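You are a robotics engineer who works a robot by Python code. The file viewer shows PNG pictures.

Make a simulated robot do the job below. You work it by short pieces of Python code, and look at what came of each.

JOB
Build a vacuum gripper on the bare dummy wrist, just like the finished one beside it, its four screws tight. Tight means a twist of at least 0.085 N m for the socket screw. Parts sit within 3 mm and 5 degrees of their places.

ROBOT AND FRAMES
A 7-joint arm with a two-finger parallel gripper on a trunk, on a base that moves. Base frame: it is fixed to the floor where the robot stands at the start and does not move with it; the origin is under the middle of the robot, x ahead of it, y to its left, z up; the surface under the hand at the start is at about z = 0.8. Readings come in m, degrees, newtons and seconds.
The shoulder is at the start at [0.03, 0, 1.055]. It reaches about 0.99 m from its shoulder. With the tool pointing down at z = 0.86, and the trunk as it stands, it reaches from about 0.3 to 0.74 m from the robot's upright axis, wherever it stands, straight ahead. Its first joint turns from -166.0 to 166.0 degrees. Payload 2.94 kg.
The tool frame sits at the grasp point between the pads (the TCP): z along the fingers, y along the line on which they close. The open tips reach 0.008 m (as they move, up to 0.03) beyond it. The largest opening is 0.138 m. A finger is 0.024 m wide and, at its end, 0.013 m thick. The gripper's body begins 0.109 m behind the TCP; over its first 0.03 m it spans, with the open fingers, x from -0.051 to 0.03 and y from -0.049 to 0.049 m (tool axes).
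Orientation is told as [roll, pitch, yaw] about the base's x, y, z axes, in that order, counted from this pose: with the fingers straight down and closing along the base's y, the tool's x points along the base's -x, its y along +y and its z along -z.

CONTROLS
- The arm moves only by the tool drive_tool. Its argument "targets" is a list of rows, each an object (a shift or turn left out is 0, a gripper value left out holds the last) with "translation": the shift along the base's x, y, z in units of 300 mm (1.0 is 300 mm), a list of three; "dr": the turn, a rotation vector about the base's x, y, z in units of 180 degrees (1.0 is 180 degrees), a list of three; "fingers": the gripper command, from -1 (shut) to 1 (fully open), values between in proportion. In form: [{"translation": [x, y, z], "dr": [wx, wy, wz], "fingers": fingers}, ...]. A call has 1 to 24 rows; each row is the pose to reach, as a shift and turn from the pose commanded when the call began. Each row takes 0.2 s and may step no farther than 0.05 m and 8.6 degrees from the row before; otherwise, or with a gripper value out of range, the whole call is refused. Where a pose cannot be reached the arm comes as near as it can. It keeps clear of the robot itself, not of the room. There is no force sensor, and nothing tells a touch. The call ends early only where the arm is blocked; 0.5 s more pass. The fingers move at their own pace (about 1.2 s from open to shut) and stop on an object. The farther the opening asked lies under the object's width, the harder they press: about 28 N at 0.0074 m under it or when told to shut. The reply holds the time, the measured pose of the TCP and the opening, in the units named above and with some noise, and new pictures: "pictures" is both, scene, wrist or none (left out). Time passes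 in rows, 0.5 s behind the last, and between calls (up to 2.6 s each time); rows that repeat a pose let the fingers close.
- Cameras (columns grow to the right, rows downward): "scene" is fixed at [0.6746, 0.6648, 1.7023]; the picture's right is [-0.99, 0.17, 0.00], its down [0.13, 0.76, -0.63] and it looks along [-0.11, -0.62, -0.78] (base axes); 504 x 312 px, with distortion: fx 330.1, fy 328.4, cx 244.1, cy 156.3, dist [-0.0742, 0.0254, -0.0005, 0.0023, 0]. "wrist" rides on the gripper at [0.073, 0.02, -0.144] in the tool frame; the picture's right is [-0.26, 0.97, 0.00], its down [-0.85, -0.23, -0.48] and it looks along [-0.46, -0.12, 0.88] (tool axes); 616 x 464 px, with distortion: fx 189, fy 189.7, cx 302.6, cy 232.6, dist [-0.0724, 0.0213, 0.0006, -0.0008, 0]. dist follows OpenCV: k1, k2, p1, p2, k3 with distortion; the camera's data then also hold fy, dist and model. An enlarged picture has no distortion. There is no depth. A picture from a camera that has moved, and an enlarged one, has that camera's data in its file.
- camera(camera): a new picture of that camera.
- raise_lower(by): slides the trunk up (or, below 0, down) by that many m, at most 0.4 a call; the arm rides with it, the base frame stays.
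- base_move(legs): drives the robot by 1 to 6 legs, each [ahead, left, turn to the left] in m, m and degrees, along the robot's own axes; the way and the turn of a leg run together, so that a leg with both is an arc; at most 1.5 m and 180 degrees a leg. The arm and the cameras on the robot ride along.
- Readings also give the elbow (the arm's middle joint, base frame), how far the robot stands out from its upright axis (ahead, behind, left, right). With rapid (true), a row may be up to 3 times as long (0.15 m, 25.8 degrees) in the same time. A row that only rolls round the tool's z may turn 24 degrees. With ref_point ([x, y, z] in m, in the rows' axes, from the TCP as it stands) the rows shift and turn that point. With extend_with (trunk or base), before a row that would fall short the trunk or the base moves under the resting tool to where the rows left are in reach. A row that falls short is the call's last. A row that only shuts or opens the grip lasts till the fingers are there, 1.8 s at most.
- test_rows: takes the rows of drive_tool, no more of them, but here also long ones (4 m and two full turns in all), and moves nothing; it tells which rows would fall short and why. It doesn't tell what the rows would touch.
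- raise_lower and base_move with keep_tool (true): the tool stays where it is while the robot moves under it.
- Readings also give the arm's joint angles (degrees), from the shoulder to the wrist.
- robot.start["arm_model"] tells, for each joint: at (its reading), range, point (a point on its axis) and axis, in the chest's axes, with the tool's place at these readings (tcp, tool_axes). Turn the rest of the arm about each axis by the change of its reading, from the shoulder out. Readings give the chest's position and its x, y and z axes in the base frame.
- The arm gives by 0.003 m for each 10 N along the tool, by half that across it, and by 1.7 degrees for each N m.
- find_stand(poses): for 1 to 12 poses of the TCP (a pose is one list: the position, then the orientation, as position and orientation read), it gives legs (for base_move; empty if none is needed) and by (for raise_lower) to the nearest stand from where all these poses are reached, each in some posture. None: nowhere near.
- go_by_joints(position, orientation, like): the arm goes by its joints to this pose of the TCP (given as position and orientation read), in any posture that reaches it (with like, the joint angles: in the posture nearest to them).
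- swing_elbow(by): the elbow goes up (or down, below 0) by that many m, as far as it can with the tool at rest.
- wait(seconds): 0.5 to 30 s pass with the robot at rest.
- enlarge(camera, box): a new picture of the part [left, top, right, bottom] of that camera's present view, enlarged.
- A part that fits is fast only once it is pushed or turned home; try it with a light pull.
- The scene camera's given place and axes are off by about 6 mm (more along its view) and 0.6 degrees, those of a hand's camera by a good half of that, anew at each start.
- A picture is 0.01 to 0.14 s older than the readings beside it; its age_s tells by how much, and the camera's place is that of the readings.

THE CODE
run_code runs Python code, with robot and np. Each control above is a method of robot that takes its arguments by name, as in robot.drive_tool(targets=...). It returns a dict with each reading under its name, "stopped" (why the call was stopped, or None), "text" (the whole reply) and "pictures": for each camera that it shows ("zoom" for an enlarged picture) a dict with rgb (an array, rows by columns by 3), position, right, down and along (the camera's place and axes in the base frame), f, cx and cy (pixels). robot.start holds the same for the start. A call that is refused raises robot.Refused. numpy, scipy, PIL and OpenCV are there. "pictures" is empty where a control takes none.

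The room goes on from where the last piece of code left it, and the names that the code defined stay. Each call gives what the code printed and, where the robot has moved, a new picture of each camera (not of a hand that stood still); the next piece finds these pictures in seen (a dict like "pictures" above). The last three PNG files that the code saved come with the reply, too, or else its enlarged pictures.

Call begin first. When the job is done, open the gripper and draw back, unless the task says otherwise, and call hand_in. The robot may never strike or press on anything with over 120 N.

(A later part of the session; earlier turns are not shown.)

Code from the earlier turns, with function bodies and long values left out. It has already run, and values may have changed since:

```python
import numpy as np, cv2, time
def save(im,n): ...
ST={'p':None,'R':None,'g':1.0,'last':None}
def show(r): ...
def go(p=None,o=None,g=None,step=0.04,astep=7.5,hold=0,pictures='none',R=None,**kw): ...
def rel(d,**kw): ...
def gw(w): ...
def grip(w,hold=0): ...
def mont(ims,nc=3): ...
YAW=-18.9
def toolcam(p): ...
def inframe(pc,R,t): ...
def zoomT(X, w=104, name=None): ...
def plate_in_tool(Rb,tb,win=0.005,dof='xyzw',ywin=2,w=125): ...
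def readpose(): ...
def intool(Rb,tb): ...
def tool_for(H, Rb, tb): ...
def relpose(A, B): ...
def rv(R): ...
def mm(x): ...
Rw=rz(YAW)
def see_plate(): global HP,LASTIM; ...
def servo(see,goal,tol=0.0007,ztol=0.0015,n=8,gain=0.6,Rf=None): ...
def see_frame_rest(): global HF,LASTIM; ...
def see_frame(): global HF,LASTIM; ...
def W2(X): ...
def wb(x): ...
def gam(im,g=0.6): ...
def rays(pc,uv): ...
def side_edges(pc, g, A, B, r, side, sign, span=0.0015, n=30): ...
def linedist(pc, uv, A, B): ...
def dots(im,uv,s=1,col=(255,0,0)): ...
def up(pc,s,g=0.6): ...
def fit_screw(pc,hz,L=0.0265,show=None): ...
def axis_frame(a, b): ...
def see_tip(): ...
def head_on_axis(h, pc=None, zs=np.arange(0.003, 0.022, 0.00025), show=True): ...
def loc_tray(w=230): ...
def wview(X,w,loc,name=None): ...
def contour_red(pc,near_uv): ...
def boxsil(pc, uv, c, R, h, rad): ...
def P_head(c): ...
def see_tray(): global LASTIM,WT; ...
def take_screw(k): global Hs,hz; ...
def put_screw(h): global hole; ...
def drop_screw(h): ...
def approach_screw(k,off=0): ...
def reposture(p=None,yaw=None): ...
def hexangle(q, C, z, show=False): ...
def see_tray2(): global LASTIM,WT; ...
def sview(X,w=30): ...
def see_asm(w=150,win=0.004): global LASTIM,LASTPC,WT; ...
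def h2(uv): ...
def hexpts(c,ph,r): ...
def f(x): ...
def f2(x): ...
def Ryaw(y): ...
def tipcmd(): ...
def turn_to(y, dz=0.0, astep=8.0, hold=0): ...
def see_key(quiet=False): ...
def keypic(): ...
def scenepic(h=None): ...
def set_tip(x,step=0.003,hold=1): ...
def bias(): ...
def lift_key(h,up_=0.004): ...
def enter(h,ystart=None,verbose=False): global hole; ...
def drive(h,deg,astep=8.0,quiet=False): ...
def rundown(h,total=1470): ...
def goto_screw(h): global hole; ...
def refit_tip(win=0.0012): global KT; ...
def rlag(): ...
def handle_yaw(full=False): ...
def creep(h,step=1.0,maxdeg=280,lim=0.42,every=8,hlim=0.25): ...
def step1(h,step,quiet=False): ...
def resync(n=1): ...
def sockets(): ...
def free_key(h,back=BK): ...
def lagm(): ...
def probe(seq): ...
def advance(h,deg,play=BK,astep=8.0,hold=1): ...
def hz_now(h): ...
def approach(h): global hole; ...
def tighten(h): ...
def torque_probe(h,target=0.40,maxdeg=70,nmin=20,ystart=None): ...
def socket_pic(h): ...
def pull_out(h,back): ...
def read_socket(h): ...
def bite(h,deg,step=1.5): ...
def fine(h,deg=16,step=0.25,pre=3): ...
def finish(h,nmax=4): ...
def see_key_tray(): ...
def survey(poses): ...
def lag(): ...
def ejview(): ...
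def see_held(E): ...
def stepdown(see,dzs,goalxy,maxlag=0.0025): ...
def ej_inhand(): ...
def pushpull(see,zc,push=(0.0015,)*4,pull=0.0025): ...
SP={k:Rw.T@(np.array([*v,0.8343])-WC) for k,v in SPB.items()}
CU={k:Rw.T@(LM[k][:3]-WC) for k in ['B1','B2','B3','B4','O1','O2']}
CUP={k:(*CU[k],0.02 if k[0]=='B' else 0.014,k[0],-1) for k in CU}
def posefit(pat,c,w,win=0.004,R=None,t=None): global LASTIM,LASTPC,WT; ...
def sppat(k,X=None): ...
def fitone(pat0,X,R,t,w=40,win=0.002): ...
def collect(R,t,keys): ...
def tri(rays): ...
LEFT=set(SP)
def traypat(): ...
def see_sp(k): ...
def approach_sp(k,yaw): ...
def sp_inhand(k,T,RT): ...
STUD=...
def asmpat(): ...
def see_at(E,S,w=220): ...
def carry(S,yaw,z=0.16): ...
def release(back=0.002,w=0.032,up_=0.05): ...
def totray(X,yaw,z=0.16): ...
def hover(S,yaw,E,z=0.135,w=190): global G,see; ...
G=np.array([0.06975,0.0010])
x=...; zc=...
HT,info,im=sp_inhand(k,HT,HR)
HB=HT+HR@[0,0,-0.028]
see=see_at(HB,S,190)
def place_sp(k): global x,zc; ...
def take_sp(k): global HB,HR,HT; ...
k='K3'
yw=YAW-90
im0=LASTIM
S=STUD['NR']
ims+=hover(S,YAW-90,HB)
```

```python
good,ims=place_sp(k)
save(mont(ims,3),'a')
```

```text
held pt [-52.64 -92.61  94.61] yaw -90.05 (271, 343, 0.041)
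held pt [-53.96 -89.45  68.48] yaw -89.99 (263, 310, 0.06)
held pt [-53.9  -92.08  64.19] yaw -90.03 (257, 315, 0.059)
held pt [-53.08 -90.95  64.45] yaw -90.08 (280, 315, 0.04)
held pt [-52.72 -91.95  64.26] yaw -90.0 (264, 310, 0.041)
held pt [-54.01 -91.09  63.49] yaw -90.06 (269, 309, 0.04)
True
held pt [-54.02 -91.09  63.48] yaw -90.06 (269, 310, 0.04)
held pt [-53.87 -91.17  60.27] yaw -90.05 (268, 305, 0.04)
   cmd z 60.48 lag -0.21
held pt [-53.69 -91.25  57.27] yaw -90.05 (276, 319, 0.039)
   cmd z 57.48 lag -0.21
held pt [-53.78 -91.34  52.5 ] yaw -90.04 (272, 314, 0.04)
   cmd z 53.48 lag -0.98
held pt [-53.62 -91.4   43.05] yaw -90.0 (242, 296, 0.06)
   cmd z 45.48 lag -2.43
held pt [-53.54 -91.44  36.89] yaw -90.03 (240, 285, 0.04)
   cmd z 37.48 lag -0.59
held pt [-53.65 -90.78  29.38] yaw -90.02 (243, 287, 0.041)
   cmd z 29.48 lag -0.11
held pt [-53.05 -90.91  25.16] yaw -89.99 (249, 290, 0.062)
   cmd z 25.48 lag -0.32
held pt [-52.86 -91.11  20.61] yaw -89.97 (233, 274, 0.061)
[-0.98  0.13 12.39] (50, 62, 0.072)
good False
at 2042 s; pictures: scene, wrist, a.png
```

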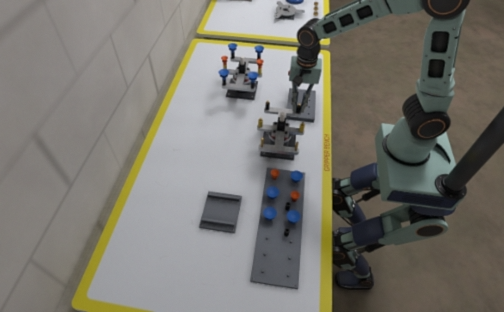

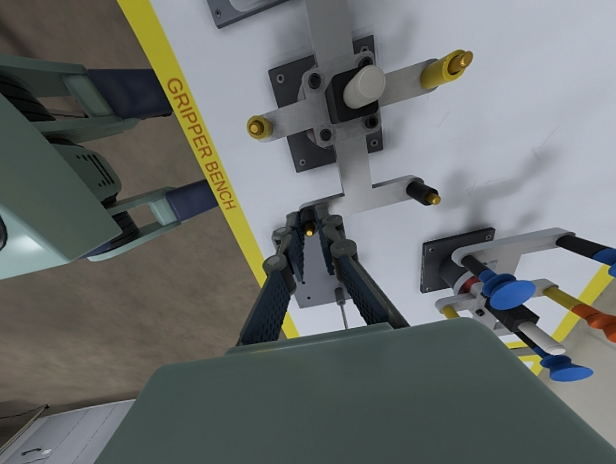

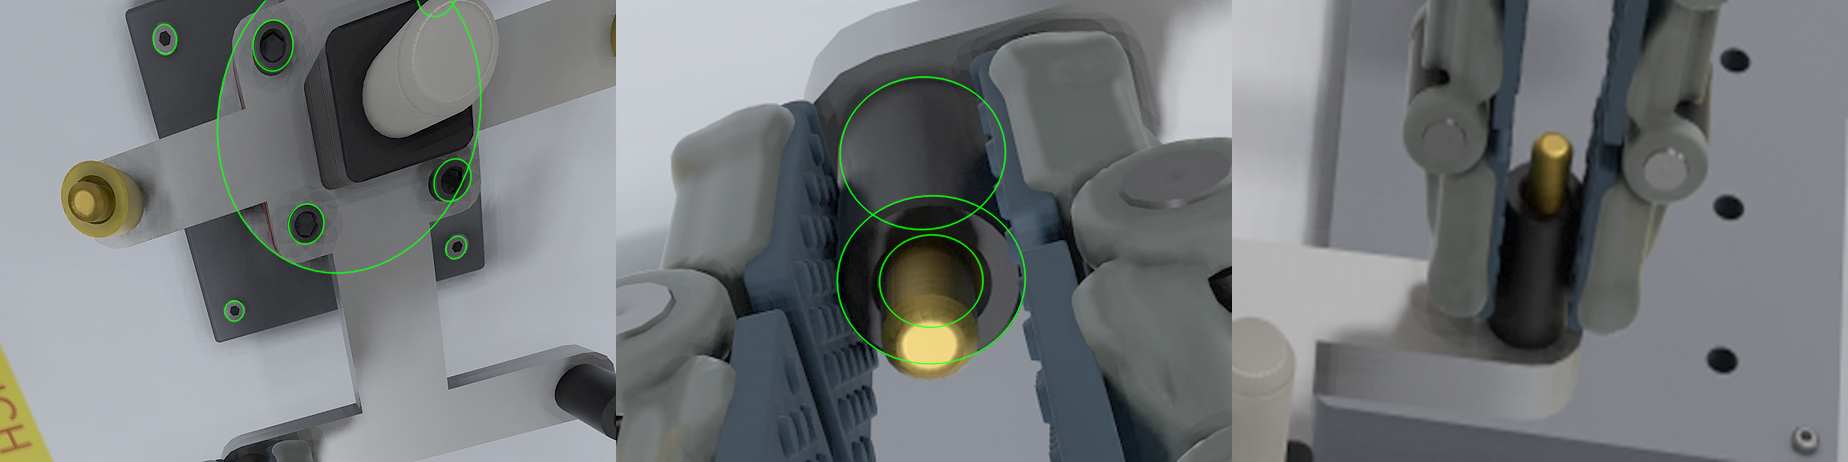

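```python
release(back=-0.001)
k='K2';yw=YAW-90;totray(SP[k],yw);approach_sp(k,yw);im0=LASTIM
ims=take_sp(k)
S=STUD['FL']
ims+=hover(S,YAW-90,HB)
save(mont([im0]+ims,3),'a')
```

```text
pos [0.483  0.2632 1.03  ] ori [0.0, -0.2, -109.0] open 0.0319 q [-44.2, 16.1, -3.1, 94.0, 0.7, 70.1, 130.6] stop None
tcp [-58.66 349.     9.26] yaw -90.03 (264, 337, 0.059)
tcp [-54.45 347.88   3.4 ] yaw -90.07 (247, 323, 0.06)
tcp [-54.44 347.86   3.37] yaw -90.07 (249, 325, 0.059)
tcp [-54.76 346.98 -22.67] yaw -90.02 (206, 268, 0.042)
True
tcp [-54.75 346.99 -22.67] yaw -90.02 (213, 278, 0.059)
pos [0.4797 0.2656 0.8464] ori [0.0, -0.1, -109.0] open 0.0147 q [-44.0, 29.2, -2.8, 107.7, 1.7, 43.3, 130.0] stop None
top in tool, expected [ 0.48 -0.01 12.23] fit [ 0.05  0.14 12.23] (62, 67, 0.079)
after lift [ 0.04  0.14 12.23] (67, 74, 0.073) 0.0147
pos [ 0.4973 -0.0084  1.03  ] ori [0.1, 0.1, -108.9] open 0.0147 q [-19.8, 14.5, -14.9, 96.8, 4.0, 69.2, 93.5] stop None
held pt [52.15 89.56 93.83] yaw -89.96 (73, 113, 0.081)
stud [52.96 90.38 60.  ] (47, 48, 0.048)
at 2060 s; pictures: scene, wrist, a.png
```

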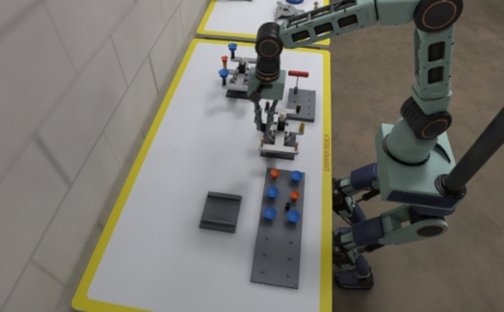

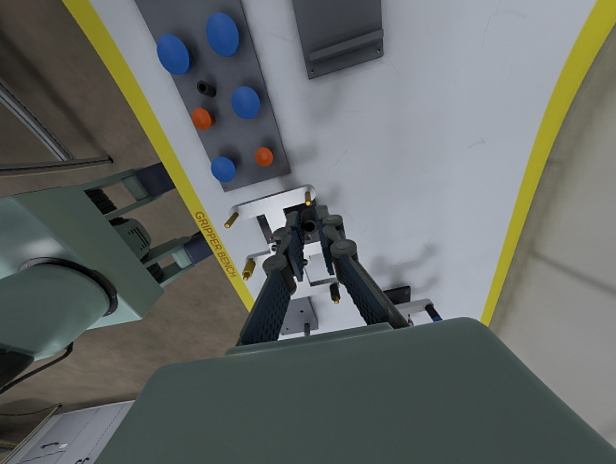

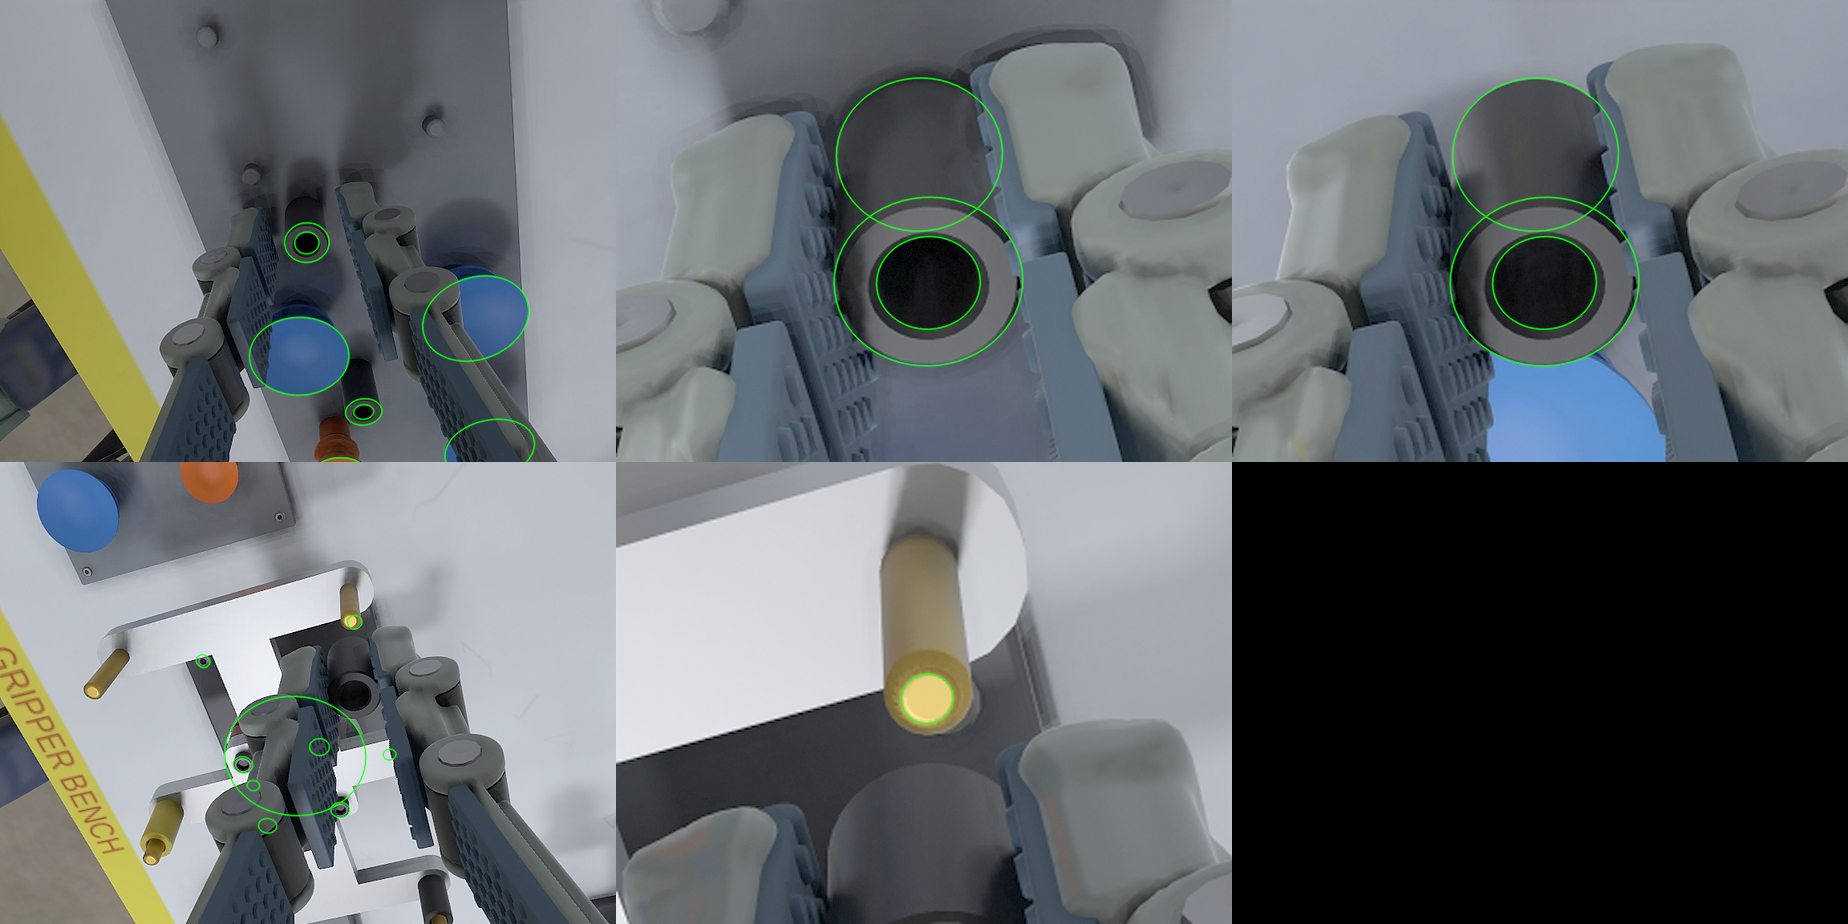

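```python
go(wb([S[0],S[1],0.16]),[0,0,YAW]);
ims0=hover(S,YAW+90,HB)
save(mont(ims0,2),'a')
```

```text
pos [ 0.498  -0.0114  1.0295] ori [0.1, 0.0, 71.3] open 0.0147 q [0.8, 14.8, 9.3, 96.0, -2.4, 69.5, -81.6] stop None
held pt [53.79 89.18 94.75] yaw 90.04 (310, 370, 0.06)
stud [51.7  91.44 60.  ] (14, 18, 0.074)
at 2067 s; pictures: scene, wrist, a.png
```

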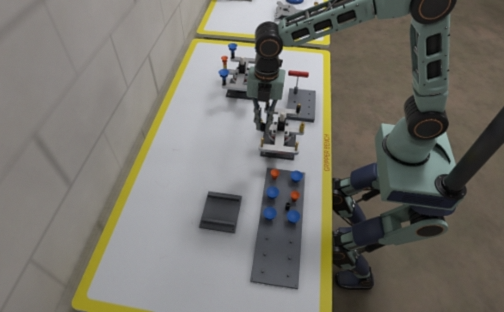

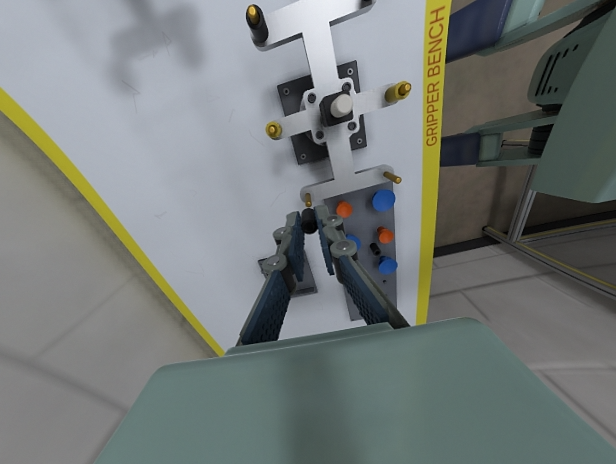

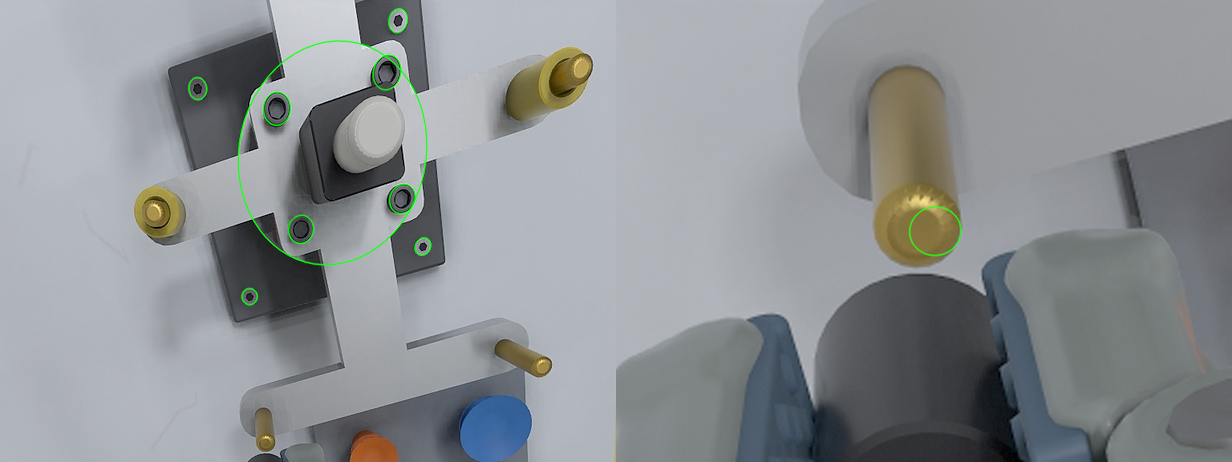

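```python
R,t=WT
X,cam,info,im2=fitone([(0,0,-0.0017,0.004,'Y',-1)],[*S,0.06],R,t,w=40,win=0.0015);print('stud',mm(X),info)
assert np.linalg.norm(X[:2]-np.array(S))<0.0009
G=X[:2].copy()
good,ims=place_sp(k)
save(mont([im2]+ims,2),'a')
```

```text
stud [53.2  91.04 60.  ] (41, 41, 0.016)
held pt [53.79 89.18 94.74] yaw 90.05 (313, 370, 0.06)
held pt [53.39 90.65 68.06] yaw 90.02 (289, 328, 0.04)
held pt [53.85 90.8  63.69] yaw 90.02 (263, 297, 0.04)
held pt [52.79 91.69 63.69] yaw 90.02 (258, 299, 0.04)
held pt [52.2  91.53 62.72] yaw 90.01 (265, 303, 0.039)
held pt [53.57 90.79 63.9 ] yaw 90.04 (272, 311, 0.039)
True
held pt [53.57 90.79 63.91] yaw 90.04 (272, 311, 0.039)
held pt [53.27 91.68 61.57] yaw 90.02 (264, 300, 0.04)
   cmd z 60.91 lag 0.67
held pt [53.   91.7  58.46] yaw 90.05 (266, 299, 0.041)
   cmd z 57.91 lag 0.55
held pt [53.42 90.9  53.77] yaw 89.98 (236, 286, 0.059)
   cmd z 53.91 lag -0.13
held pt [53.49 90.98 46.37] yaw 90.03 (248, 288, 0.05)
   cmd z 45.91 lag 0.46
held pt [53.34 91.44 37.23] yaw 90.03 (239, 268, 0.041)
   cmd z 37.91 lag -0.68
held pt [53.83 91.14 30.07] yaw 90.01 (221, 261, 0.059)
   cmd z 29.91 lag 0.17
held pt [53.78 91.26 25.  ] yaw 90.03 (227, 256, 0.04)
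   cmd z 25.91 lag -0.91
held pt [53.78 91.19 20.93] yaw 90.03 (234, 261, 0.06)
[ 0.42  0.37 12.23] (25, 35, 0.072)
good True
at 2079 s; pictures: scene, wrist, a.png
```

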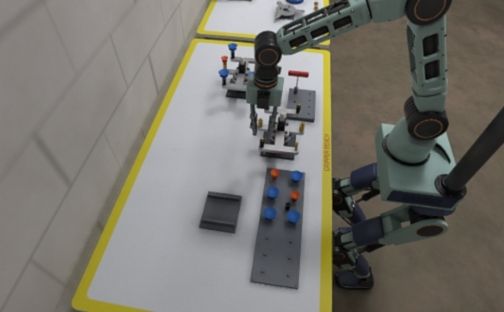

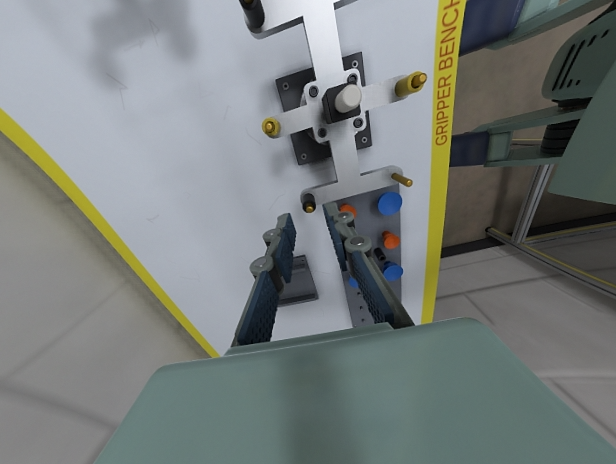

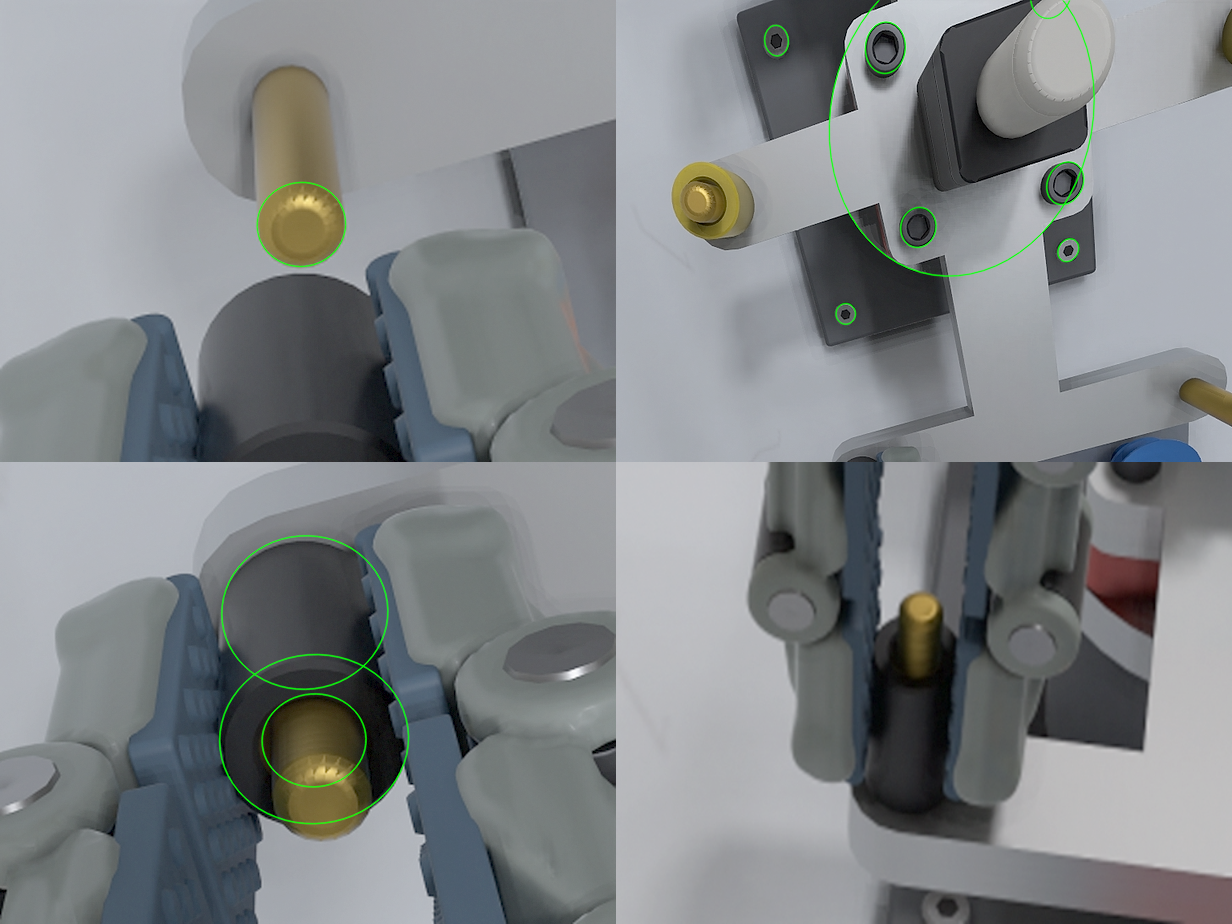

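```python
def hover(S,yaw,E,z=0.135,w=190):
    global see,G
    carry(S,yaw)
    go(wb([S[0],S[1],z]),hold=1,step=0.02)
    see=see_at(E,S,w);see();im=LASTIM
    R,t=WT
    X,cam,info,im2=fitone([(0,0,-0.0017,0.004,'Y',-1)],[*S,0.06],R,t,w=40,win=0.0015);print('stud',mm(X),info)
    G=X[:2].copy()
    if np.linalg.norm(G-np.array(S))>0.001 or info[0]<20: print('stud fit doubtful, using stored');G=np.array(S)
    return [im,im2]
k='K1';yw=YAW+90
SP[k][:2]=[-0.0510,0.2598]
totray(SP[k],yw);approach_sp(k,yw)
s=sview(SP[k],40)
save(mont([LASTIM,gam(s['rgb'],0.7)],2),'a')
```

```text
pos [0.4547 0.1789 1.0277] ori [0.0, -0.1, 71.1] open 0.0322 q [-14.8, 8.5, 19.3, 104.9, -3.1, 67.1, -55.4] stop None
tcp [-50.03 260.6    8.2 ] yaw 90.05 (352, 407, 0.04)
tcp [-50.95 259.86   5.55] yaw 90.05 (342, 402, 0.04)
tcp [-50.95 259.86   5.55] yaw 90.04 (344, 404, 0.041)
tcp [-50.35 258.82 -21.34] yaw 90.03 (303, 355, 0.058)
tcp [-51.52 259.76 -22.3 ] yaw 90.05 (298, 361, 0.061)
tcp [-51.45 259.68 -23.26] yaw 90.04 (294, 354, 0.058)
True
at 2086 s; pictures: scene, wrist, a.png
```

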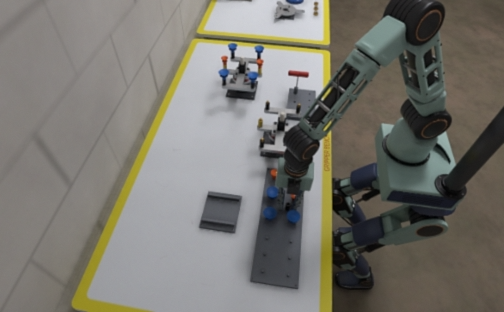

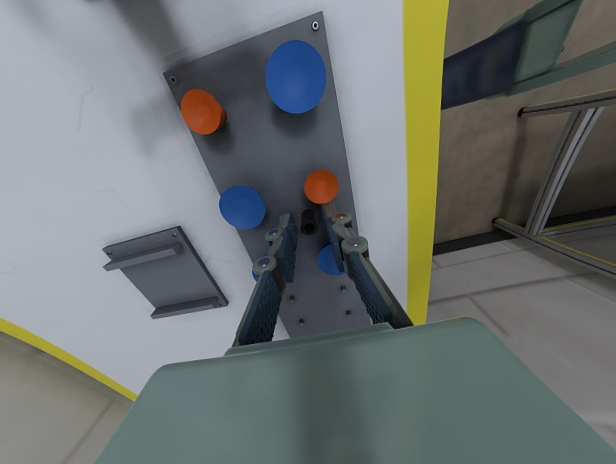

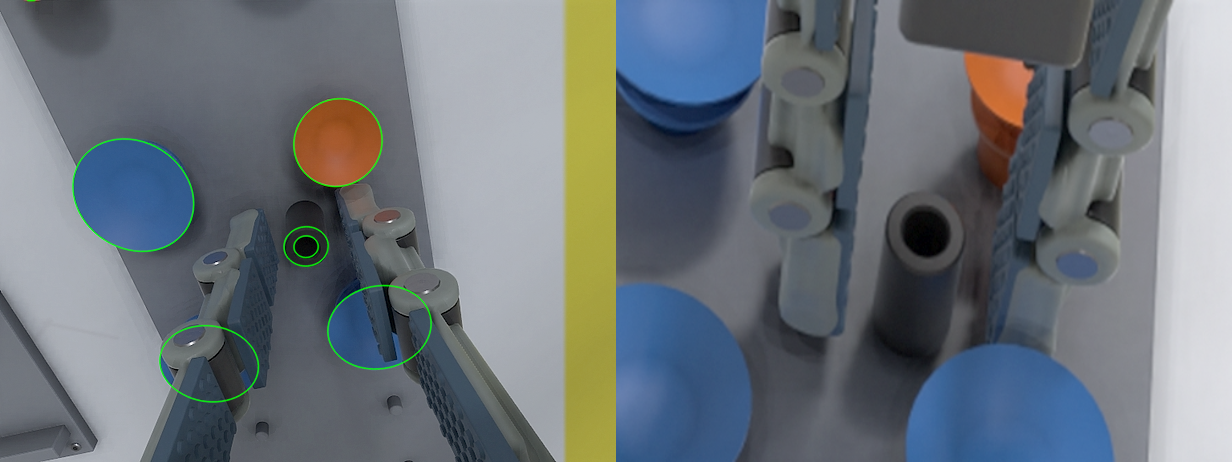

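```python
ims=take_sp(k)
S=STUD['NL']
ims+=hover(S,YAW+90,HB)
save(mont(ims,2),'a')
```

```text
tcp [-51.45 259.68 -23.26] yaw 90.04 (299, 354, 0.059)
pos [0.4552 0.1809 0.8471] ori [0.0, -0.2, 71.1] open 0.0159 q [-18.0, 24.2, 16.8, 118.0, -10.9, 39.3, -48.5] stop None
top in tool, expected [-0.08 -0.46 11.64] fit [-0.79  0.09 11.64] (45, 66, 0.104)
after lift [-0.8   0.08 11.64] (47, 65, 0.099) 0.0159
pos [0.3956 0.0227 1.029 ] ori [0.0, -0.2, 71.1] open 0.0159 q [-0.2, -1.9, 8.6, 116.3, 0.3, 65.6, -81.9] stop None
held pt [-57.03  87.89  96.16] yaw 90.16 (213, 299, 0.097)
stud [-56.96  89.01  60.  ] (40, 40, 0.03)
at 2093 s; pictures: scene, wrist, a.png
```

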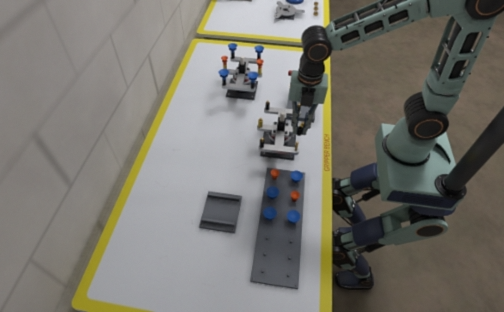

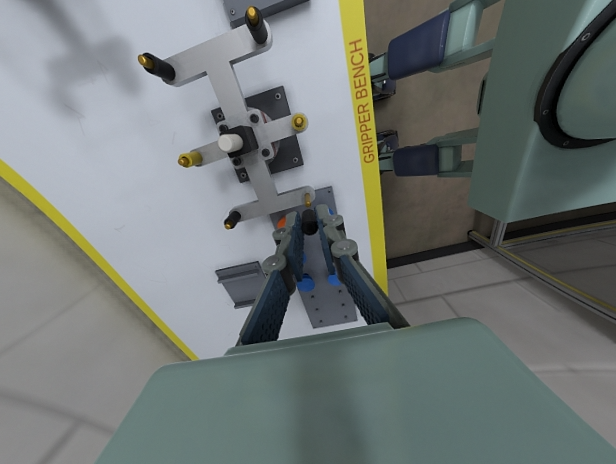

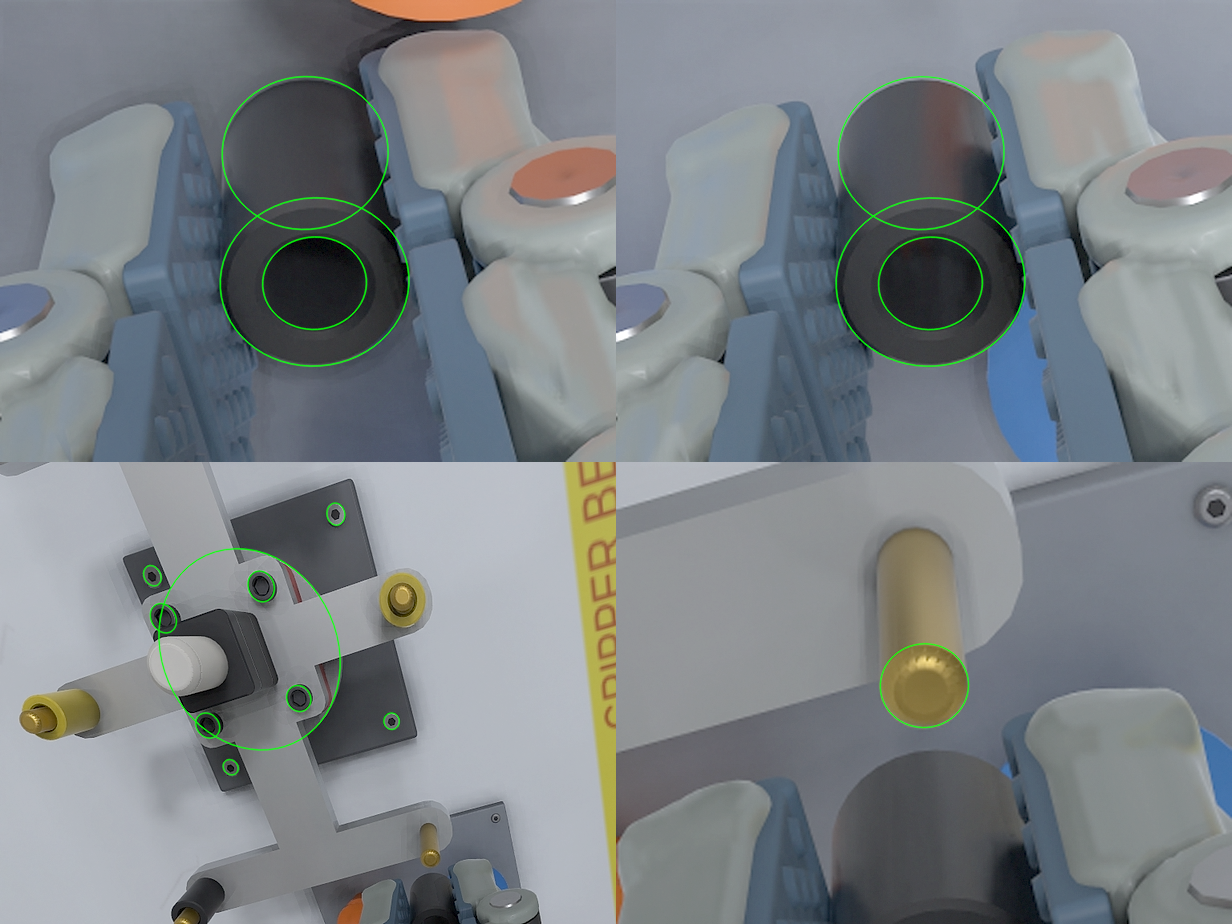

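```python
good,ims=place_sp(k)
save(mont(ims,3),'a')
```

```text
held pt [-57.01  87.89  96.13] yaw 90.16 (210, 299, 0.098)
held pt [-58.23  88.61  68.58] yaw 90.14 (210, 277, 0.082)
held pt [-56.58  89.06  63.32] yaw 90.11 (221, 278, 0.083)
True
held pt [-56.57  89.06  63.28] yaw 90.11 (223, 276, 0.082)
held pt [-56.39  89.12  61.45] yaw 90.15 (204, 275, 0.079)
   cmd z 60.28 lag 1.17
held pt [-57.24  89.    58.7 ] yaw 90.13 (211, 256, 0.078)
   cmd z 57.28 lag 1.42
held pt [-57.18  89.01  55.43] yaw 90.14 (197, 277, 0.09)
   cmd z 53.28 lag 2.16
held pt [-57.38  89.09  46.62] yaw 90.15 (199, 268, 0.089)
   cmd z 45.28 lag 1.34
held pt [-56.31  89.38  38.67] yaw 90.12 (189, 238, 0.066)
   cmd z 37.28 lag 1.39
held pt [-57.25  89.24  29.92] yaw 90.13 (189, 231, 0.077)
   cmd z 29.28 lag 0.64
held pt [-56.37  89.39  27.07] yaw 90.16 (175, 218, 0.076)
   cmd z 25.28 lag 1.8
held pt [-56.21  88.94  21.12] yaw 90.1 (188, 211, 0.058)
[-0.42  0.15 11.64] (22, 46, 0.155)
good True
at 2104 s; pictures: scene, wrist, a.png
```

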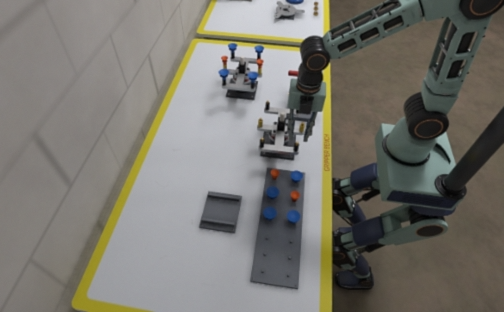

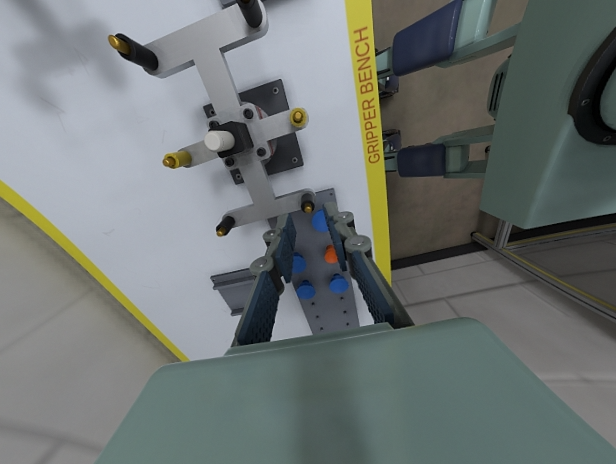

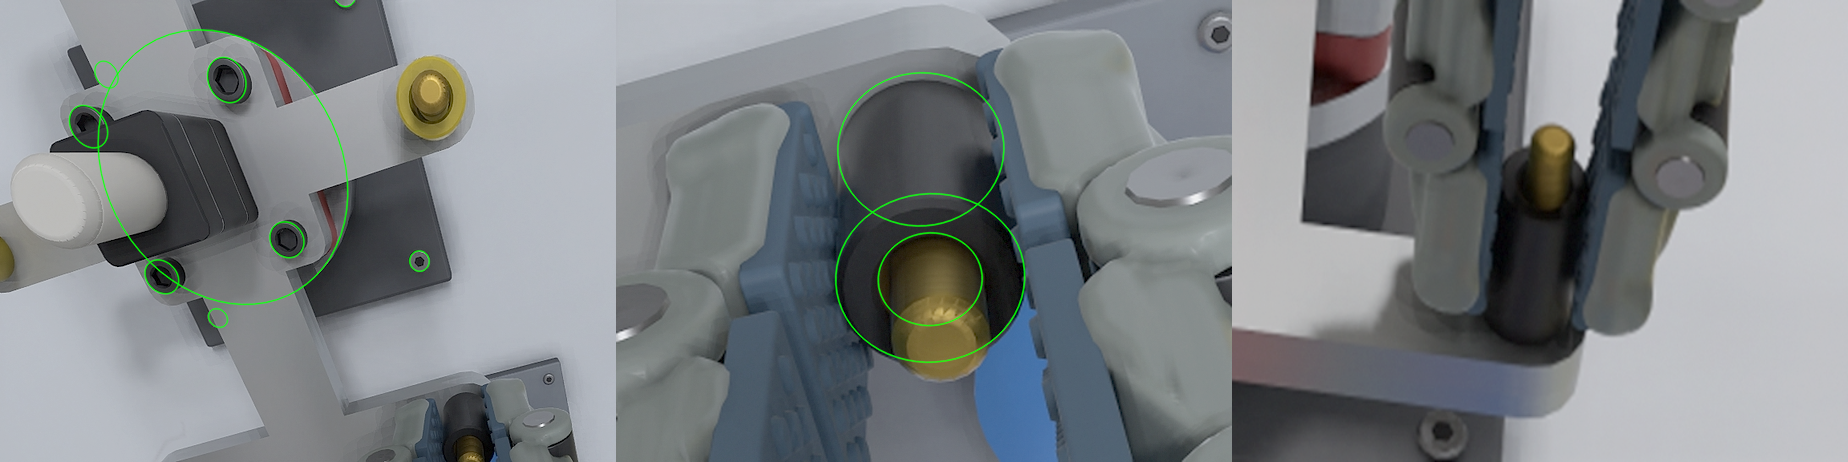

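```python
resync()
r=go(wb([-0.035,0.30,0.16]),[0,0,YAW+90],g=gw(0.06))
r=go(wb([-0.035,0.42,0.0]),[0,0,YAW+90],hold=1,step=0.03);show(r)
R,t,info=posefit(traypat(),[-0.035,0.24,-0.04],260);print(info,mm(-R.T@t));im0=LASTIM
ims=[im0];PR={}
for k in ['B1','O1','B2','O2']:
    p=zoomT(R@(CU[k]+[0,0,-0.015])+t,60);PR[k]=inframe(toolcam(p),R,t);ims.append(gam(p['rgb'],0.7))
save(mont(ims,3),'a')
```

```text
pos [0.5222 0.3276 0.8684] ori [-0.1, 0.1, 71.1] open 0.06 q [-33.5, 36.4, 17.7, 92.5, -13.1, 53.2, -34.6] stop None
(240, 240, 0.021) [-35.33 419.8   -1.45]
at 2107 s; pictures: scene, wrist, a.png
```

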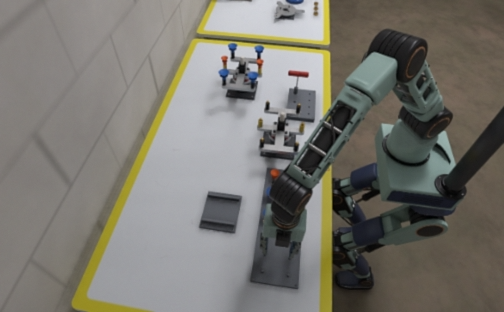

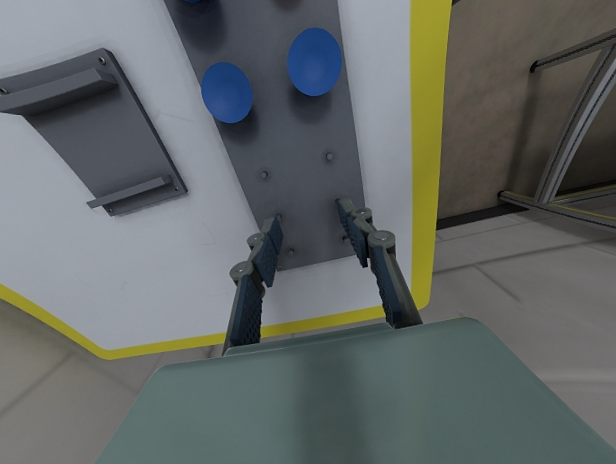

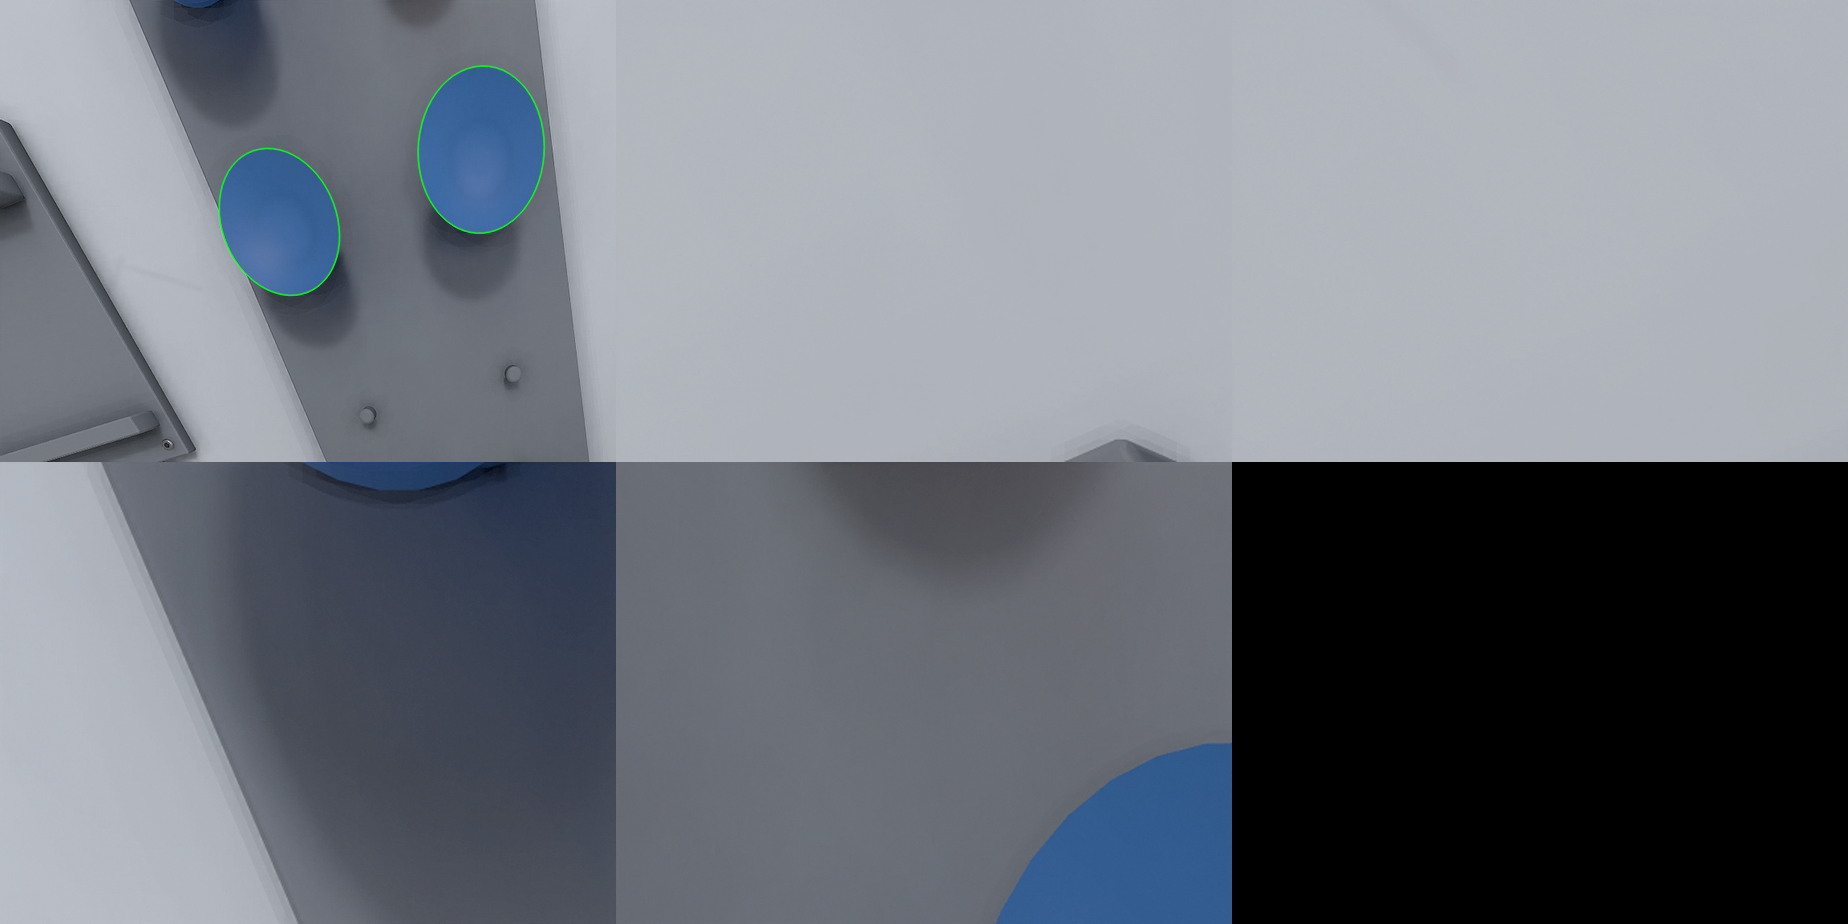

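```python
r=go(wb([-0.0,0.44,0.0]),[0,0,YAW],hold=1,step=0.03);show(r)
R,t,info=posefit(traypat(),[-0.035,0.27,-0.04],260);print(info,mm(-R.T@t));im0=LASTIM
ims=[im0];PR={}
for k in ['B1','O1','B2','O2','B3']:
    p=zoomT(R@(CU[k]+[0,0,-0.015])+t,70);PR[k]=inframe(toolcam(p),R,t);ims.append(gam(p['rgb'],0.7))
save(mont(ims,3),'a')
```

```text
pos [0.5611 0.3353 0.8676] ori [0.0, 0.1, -19.1] open 0.06 q [-46.9, 40.6, -2.8, 82.7, 2.2, 56.8, 43.2] stop None
(584, 657, 0.06) [ -0.35 438.65  -0.75]
at 2110 s; pictures: scene, wrist, a.png
```

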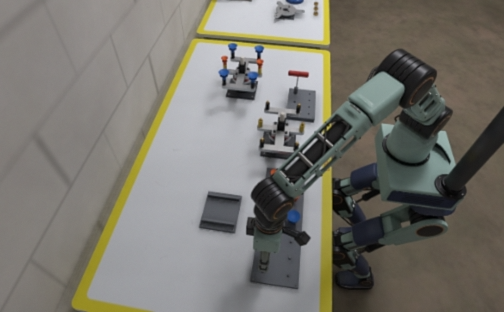

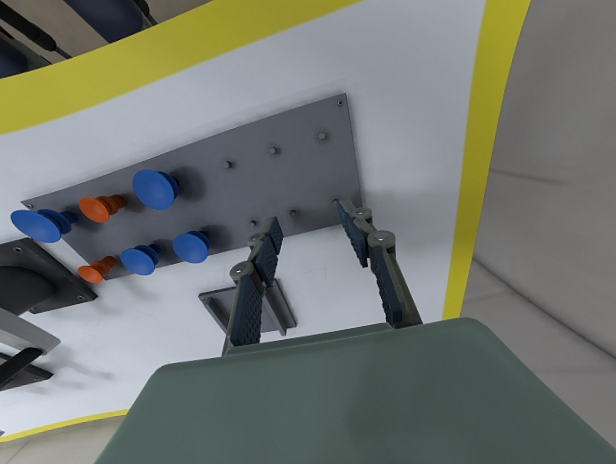

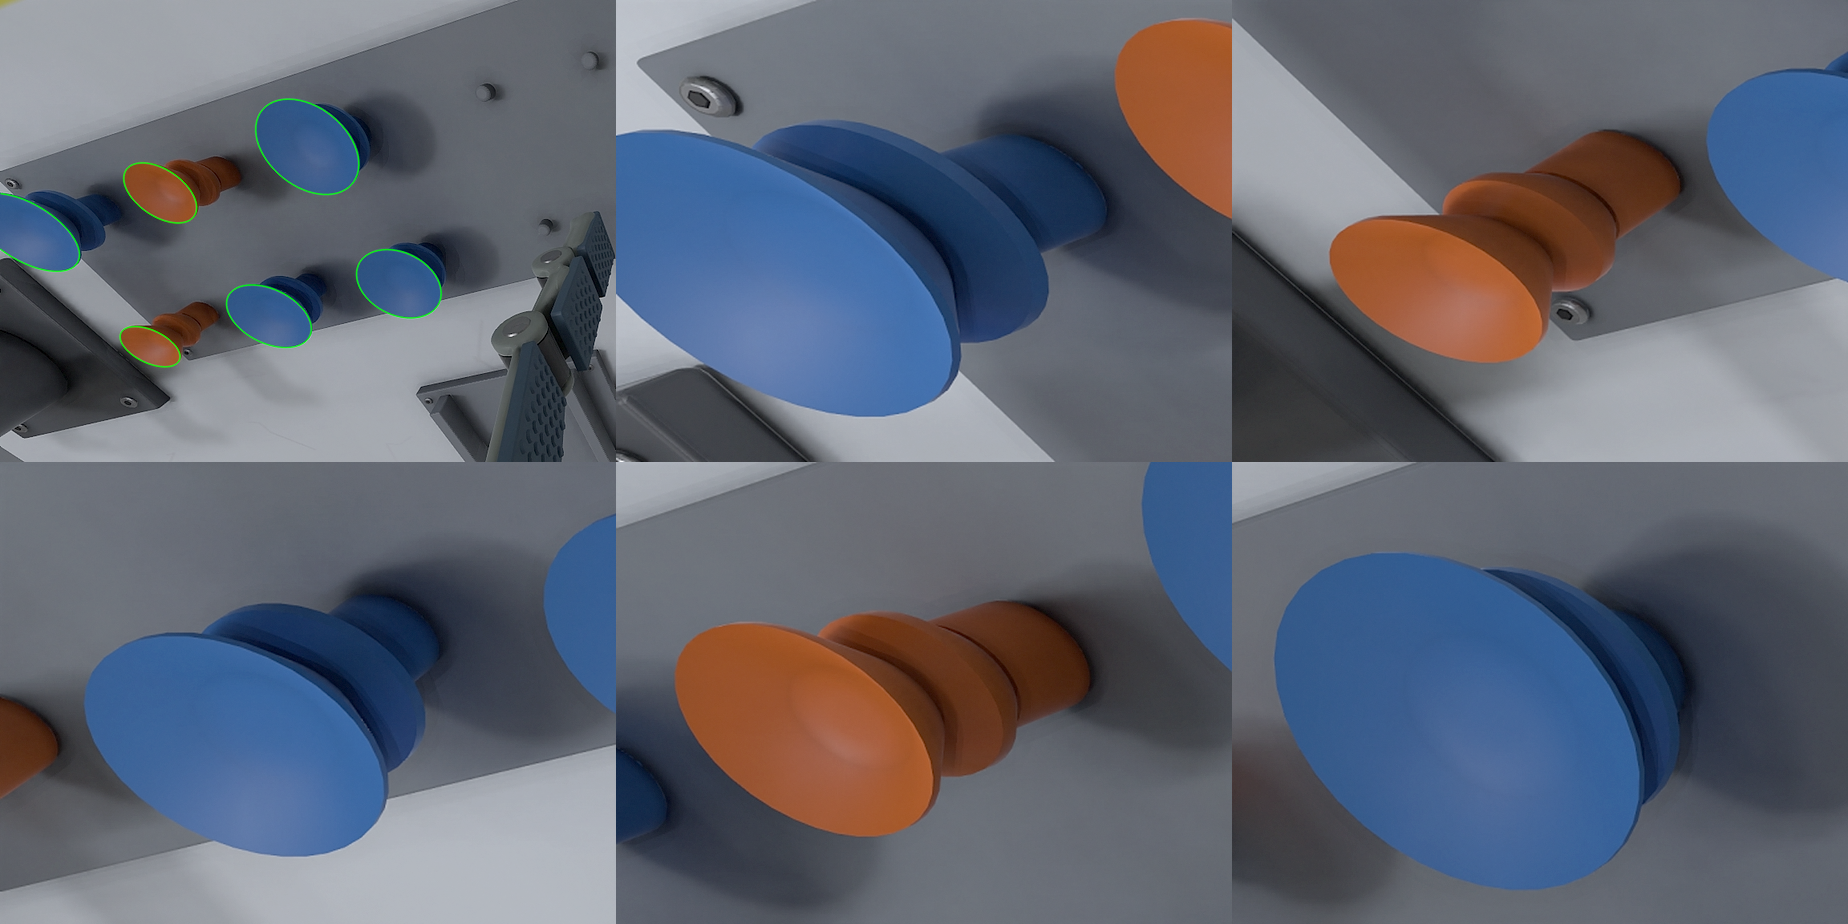

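```python
from scipy.optimize import least_squares
from scipy.ndimage import map_coordinates, gaussian_filter1d
def pproj(pc,X):
    d=np.atleast_2d(X)-np.array(pc['position'])
    z=d@np.array(pc['along'])
    return np.c_[pc['cx']+pc['f']*(d@np.array(pc['right']))/z, pc['cy']+pc['f']*(d@np.array(pc['down']))/z]
def colch(rgb,kind):
    a=rgb.astype(np.float32)+8
    if kind=='B': return np.log(a[...,2]/a[...,0])*100
    if kind=='O': return np.log(a[...,0]/a[...,2])*100
    return a.mean(2)
def circ(C,N,r,th):
    N=N/np.linalg.norm(N);u=np.cross(N,[0,1,0]) if abs(N[1])<0.9 else np.cross(N,[1,0,0]);u/=np.linalg.norm(u);v=np.cross(N,u)
    return C+r*(np.cos(th)[:,None]*u+np.sin(th)[:,None]*v)
def rimfit(pc,C,N,r,kind,fix=None,spans=(0.0025,0.001,0.0006),zw=0.0):
    """circle (centre C, normal N) in the frame of pc; edge = fall of the colour channel outward"""
    ch=cv2.GaussianBlur(colch(pc['rgb'],kind),(0,0),0.8);H,W=ch.shape
    C=np.array(C,float);N=np.array(N,float)/np.linalg.norm(N);C0=C.copy()
    th=np.linspace(0,2*np.pi,180,endpoint=False);cam=np.array(pc['position'])
    for sp in spans:
        ds=np.linspace(-sp,sp,61)
        uv=np.stack([pproj(pc,circ(C,N,r+d,th)) for d in ds],1)
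        ok=((uv[...,0]>1)&(uv[...,0]<W-2)&(uv[...,1]>1)&(uv[...,1]<H-2)).all(1)
        v=map_coordinates(ch,[uv[...,1],uv[...,0]],order=1)
        g=-np.gradient(gaussian_filter1d(v,1.0,axis=1),axis=1);j=g[:,2:-2].argmax(1)+2;i=np.arange(len(th))
        drop=v[:,:10].mean(1)-v[:,-10:].mean(1)
        ok&=(drop>20)&(j>2)&(j<58)
        a,b,c=g[i,j-1],g[i,j],g[i,j+1];o=np.clip(0.5*(a-c)/np.minimum(a-2*b+c,-1e-9),-0.5,0.5)
        P=(uv[i,j]+o[:,None]*(uv[i,j+1]-uv[i,j-1])/2)[ok]
        D=np.array(pc['along'])+((P[:,:1]-pc['cx'])*np.array(pc['right'])+(P[:,1:]-pc['cy'])*np.array(pc['down']))/pc['f']
        def un(q): return C+q[:3]*1e-3, N+np.array([q[3],q[4],0])*0.01
        def res(q):
            c_,n_=un(q);s=((c_-cam)@n_)/(D@n_);X=cam+s[:,None]*D
            e=(np.linalg.norm(X-c_,axis=1)-r)*1e3
            return np.r_[e,zw*(c_[2]-C0[2])*1e3,1e-3*q]
        sol=least_squares(res,np.zeros(5),loss='cauchy',f_scale=0.08)
        C,N=un(sol.x);N=N/np.linalg.norm(N);e=res(sol.x*0)[:-6]
    inl=np.abs(e)<0.15
    im=gam(pc['rgb'],0.7).copy()
    for p in P[inl]: cv2.circle(im,(int(round(p[0])),int(round(p[1]))),1,(0,255,0),-1)
    for p in P[~inl]: cv2.circle(im,(int(round(p[0])),int(round(p[1]))),1,(255,0,255),-1)
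    return C,N,(int(inl.sum()),len(e),round(float(np.sqrt((e[inl]**2).mean())),3)),im
for k in PR:
    C,N,info,im=rimfit(PR[k],CU[k],[0,0,1],CUP[k][3],k[0]);print(k,mm(C),np.round(np.degrees(N[:2]),2),info)
def approach_cup(k,yaw):
    X=CU[k];see=see_sp(k);w=2*CUP[k][3]+0.013
    go(wb([X[0],X[1],0.06]),[0,0,yaw],g=gw(w))
    go(wb([X[0],X[1],0.018]),hold=1,step=0.02)
    ok=servo(see,[X[0],X[1],0.012],tol=0.0008,ztol=0.003,n=6)
    _,tr=see()
    rel(Rw@np.array([0,0,-0.0135-tr[2]]),step=0.01,hold=1,quiet=True)
    ok=servo(see,[X[0],X[1],-0.0135],tol=0.0006,ztol=0.0012,n=6);print(ok)
k='O2';yw=YAW-90
rel([0,0,0.07],quiet=True)
go(wb([CU[k][0],CU[k][1],0.07]),[0,0,yw]);resync()
approach_cup(k,yw)
save(LASTIM,'a')
```

```text
B1 [-69.82 149.4  -32.08] [-0.42  1.51] (93, 110, 0.062)
O1 [  0.3  149.67 -31.47] [-0.36  0.57] (147, 163, 0.054)
B2 [ -0.07 225.83 -31.03] [-0.12  1.32] (147, 151, 0.065)
O2 [-69.88 224.98 -31.29] [-0.07  0.78] (144, 157, 0.042)
B3 [-69.9  300.34 -31.22] [0.1  1.09] (130, 137, 0.047)
tcp [-70.68 226.89  18.13] yaw -90.01 (555, 567, 0.04)
tcp [-69.85 224.07  11.98] yaw -89.96 (543, 558, 0.04)
tcp [-68.96 225.43  12.03] yaw -89.99 (543, 557, 0.04)
tcp [-70.09 225.23  12.01] yaw -89.99 (537, 556, 0.04)
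tcp [-70.09 225.23  12.01] yaw -89.99 (533, 556, 0.04)
tcp [-69.26 224.69 -12.42] yaw -89.96 (524, 533, 0.039)
tcp [-70.25 225.42 -13.38] yaw -90.01 (528, 538, 0.04)
True
at 2119 s; pictures: scene, wrist, a.png
```

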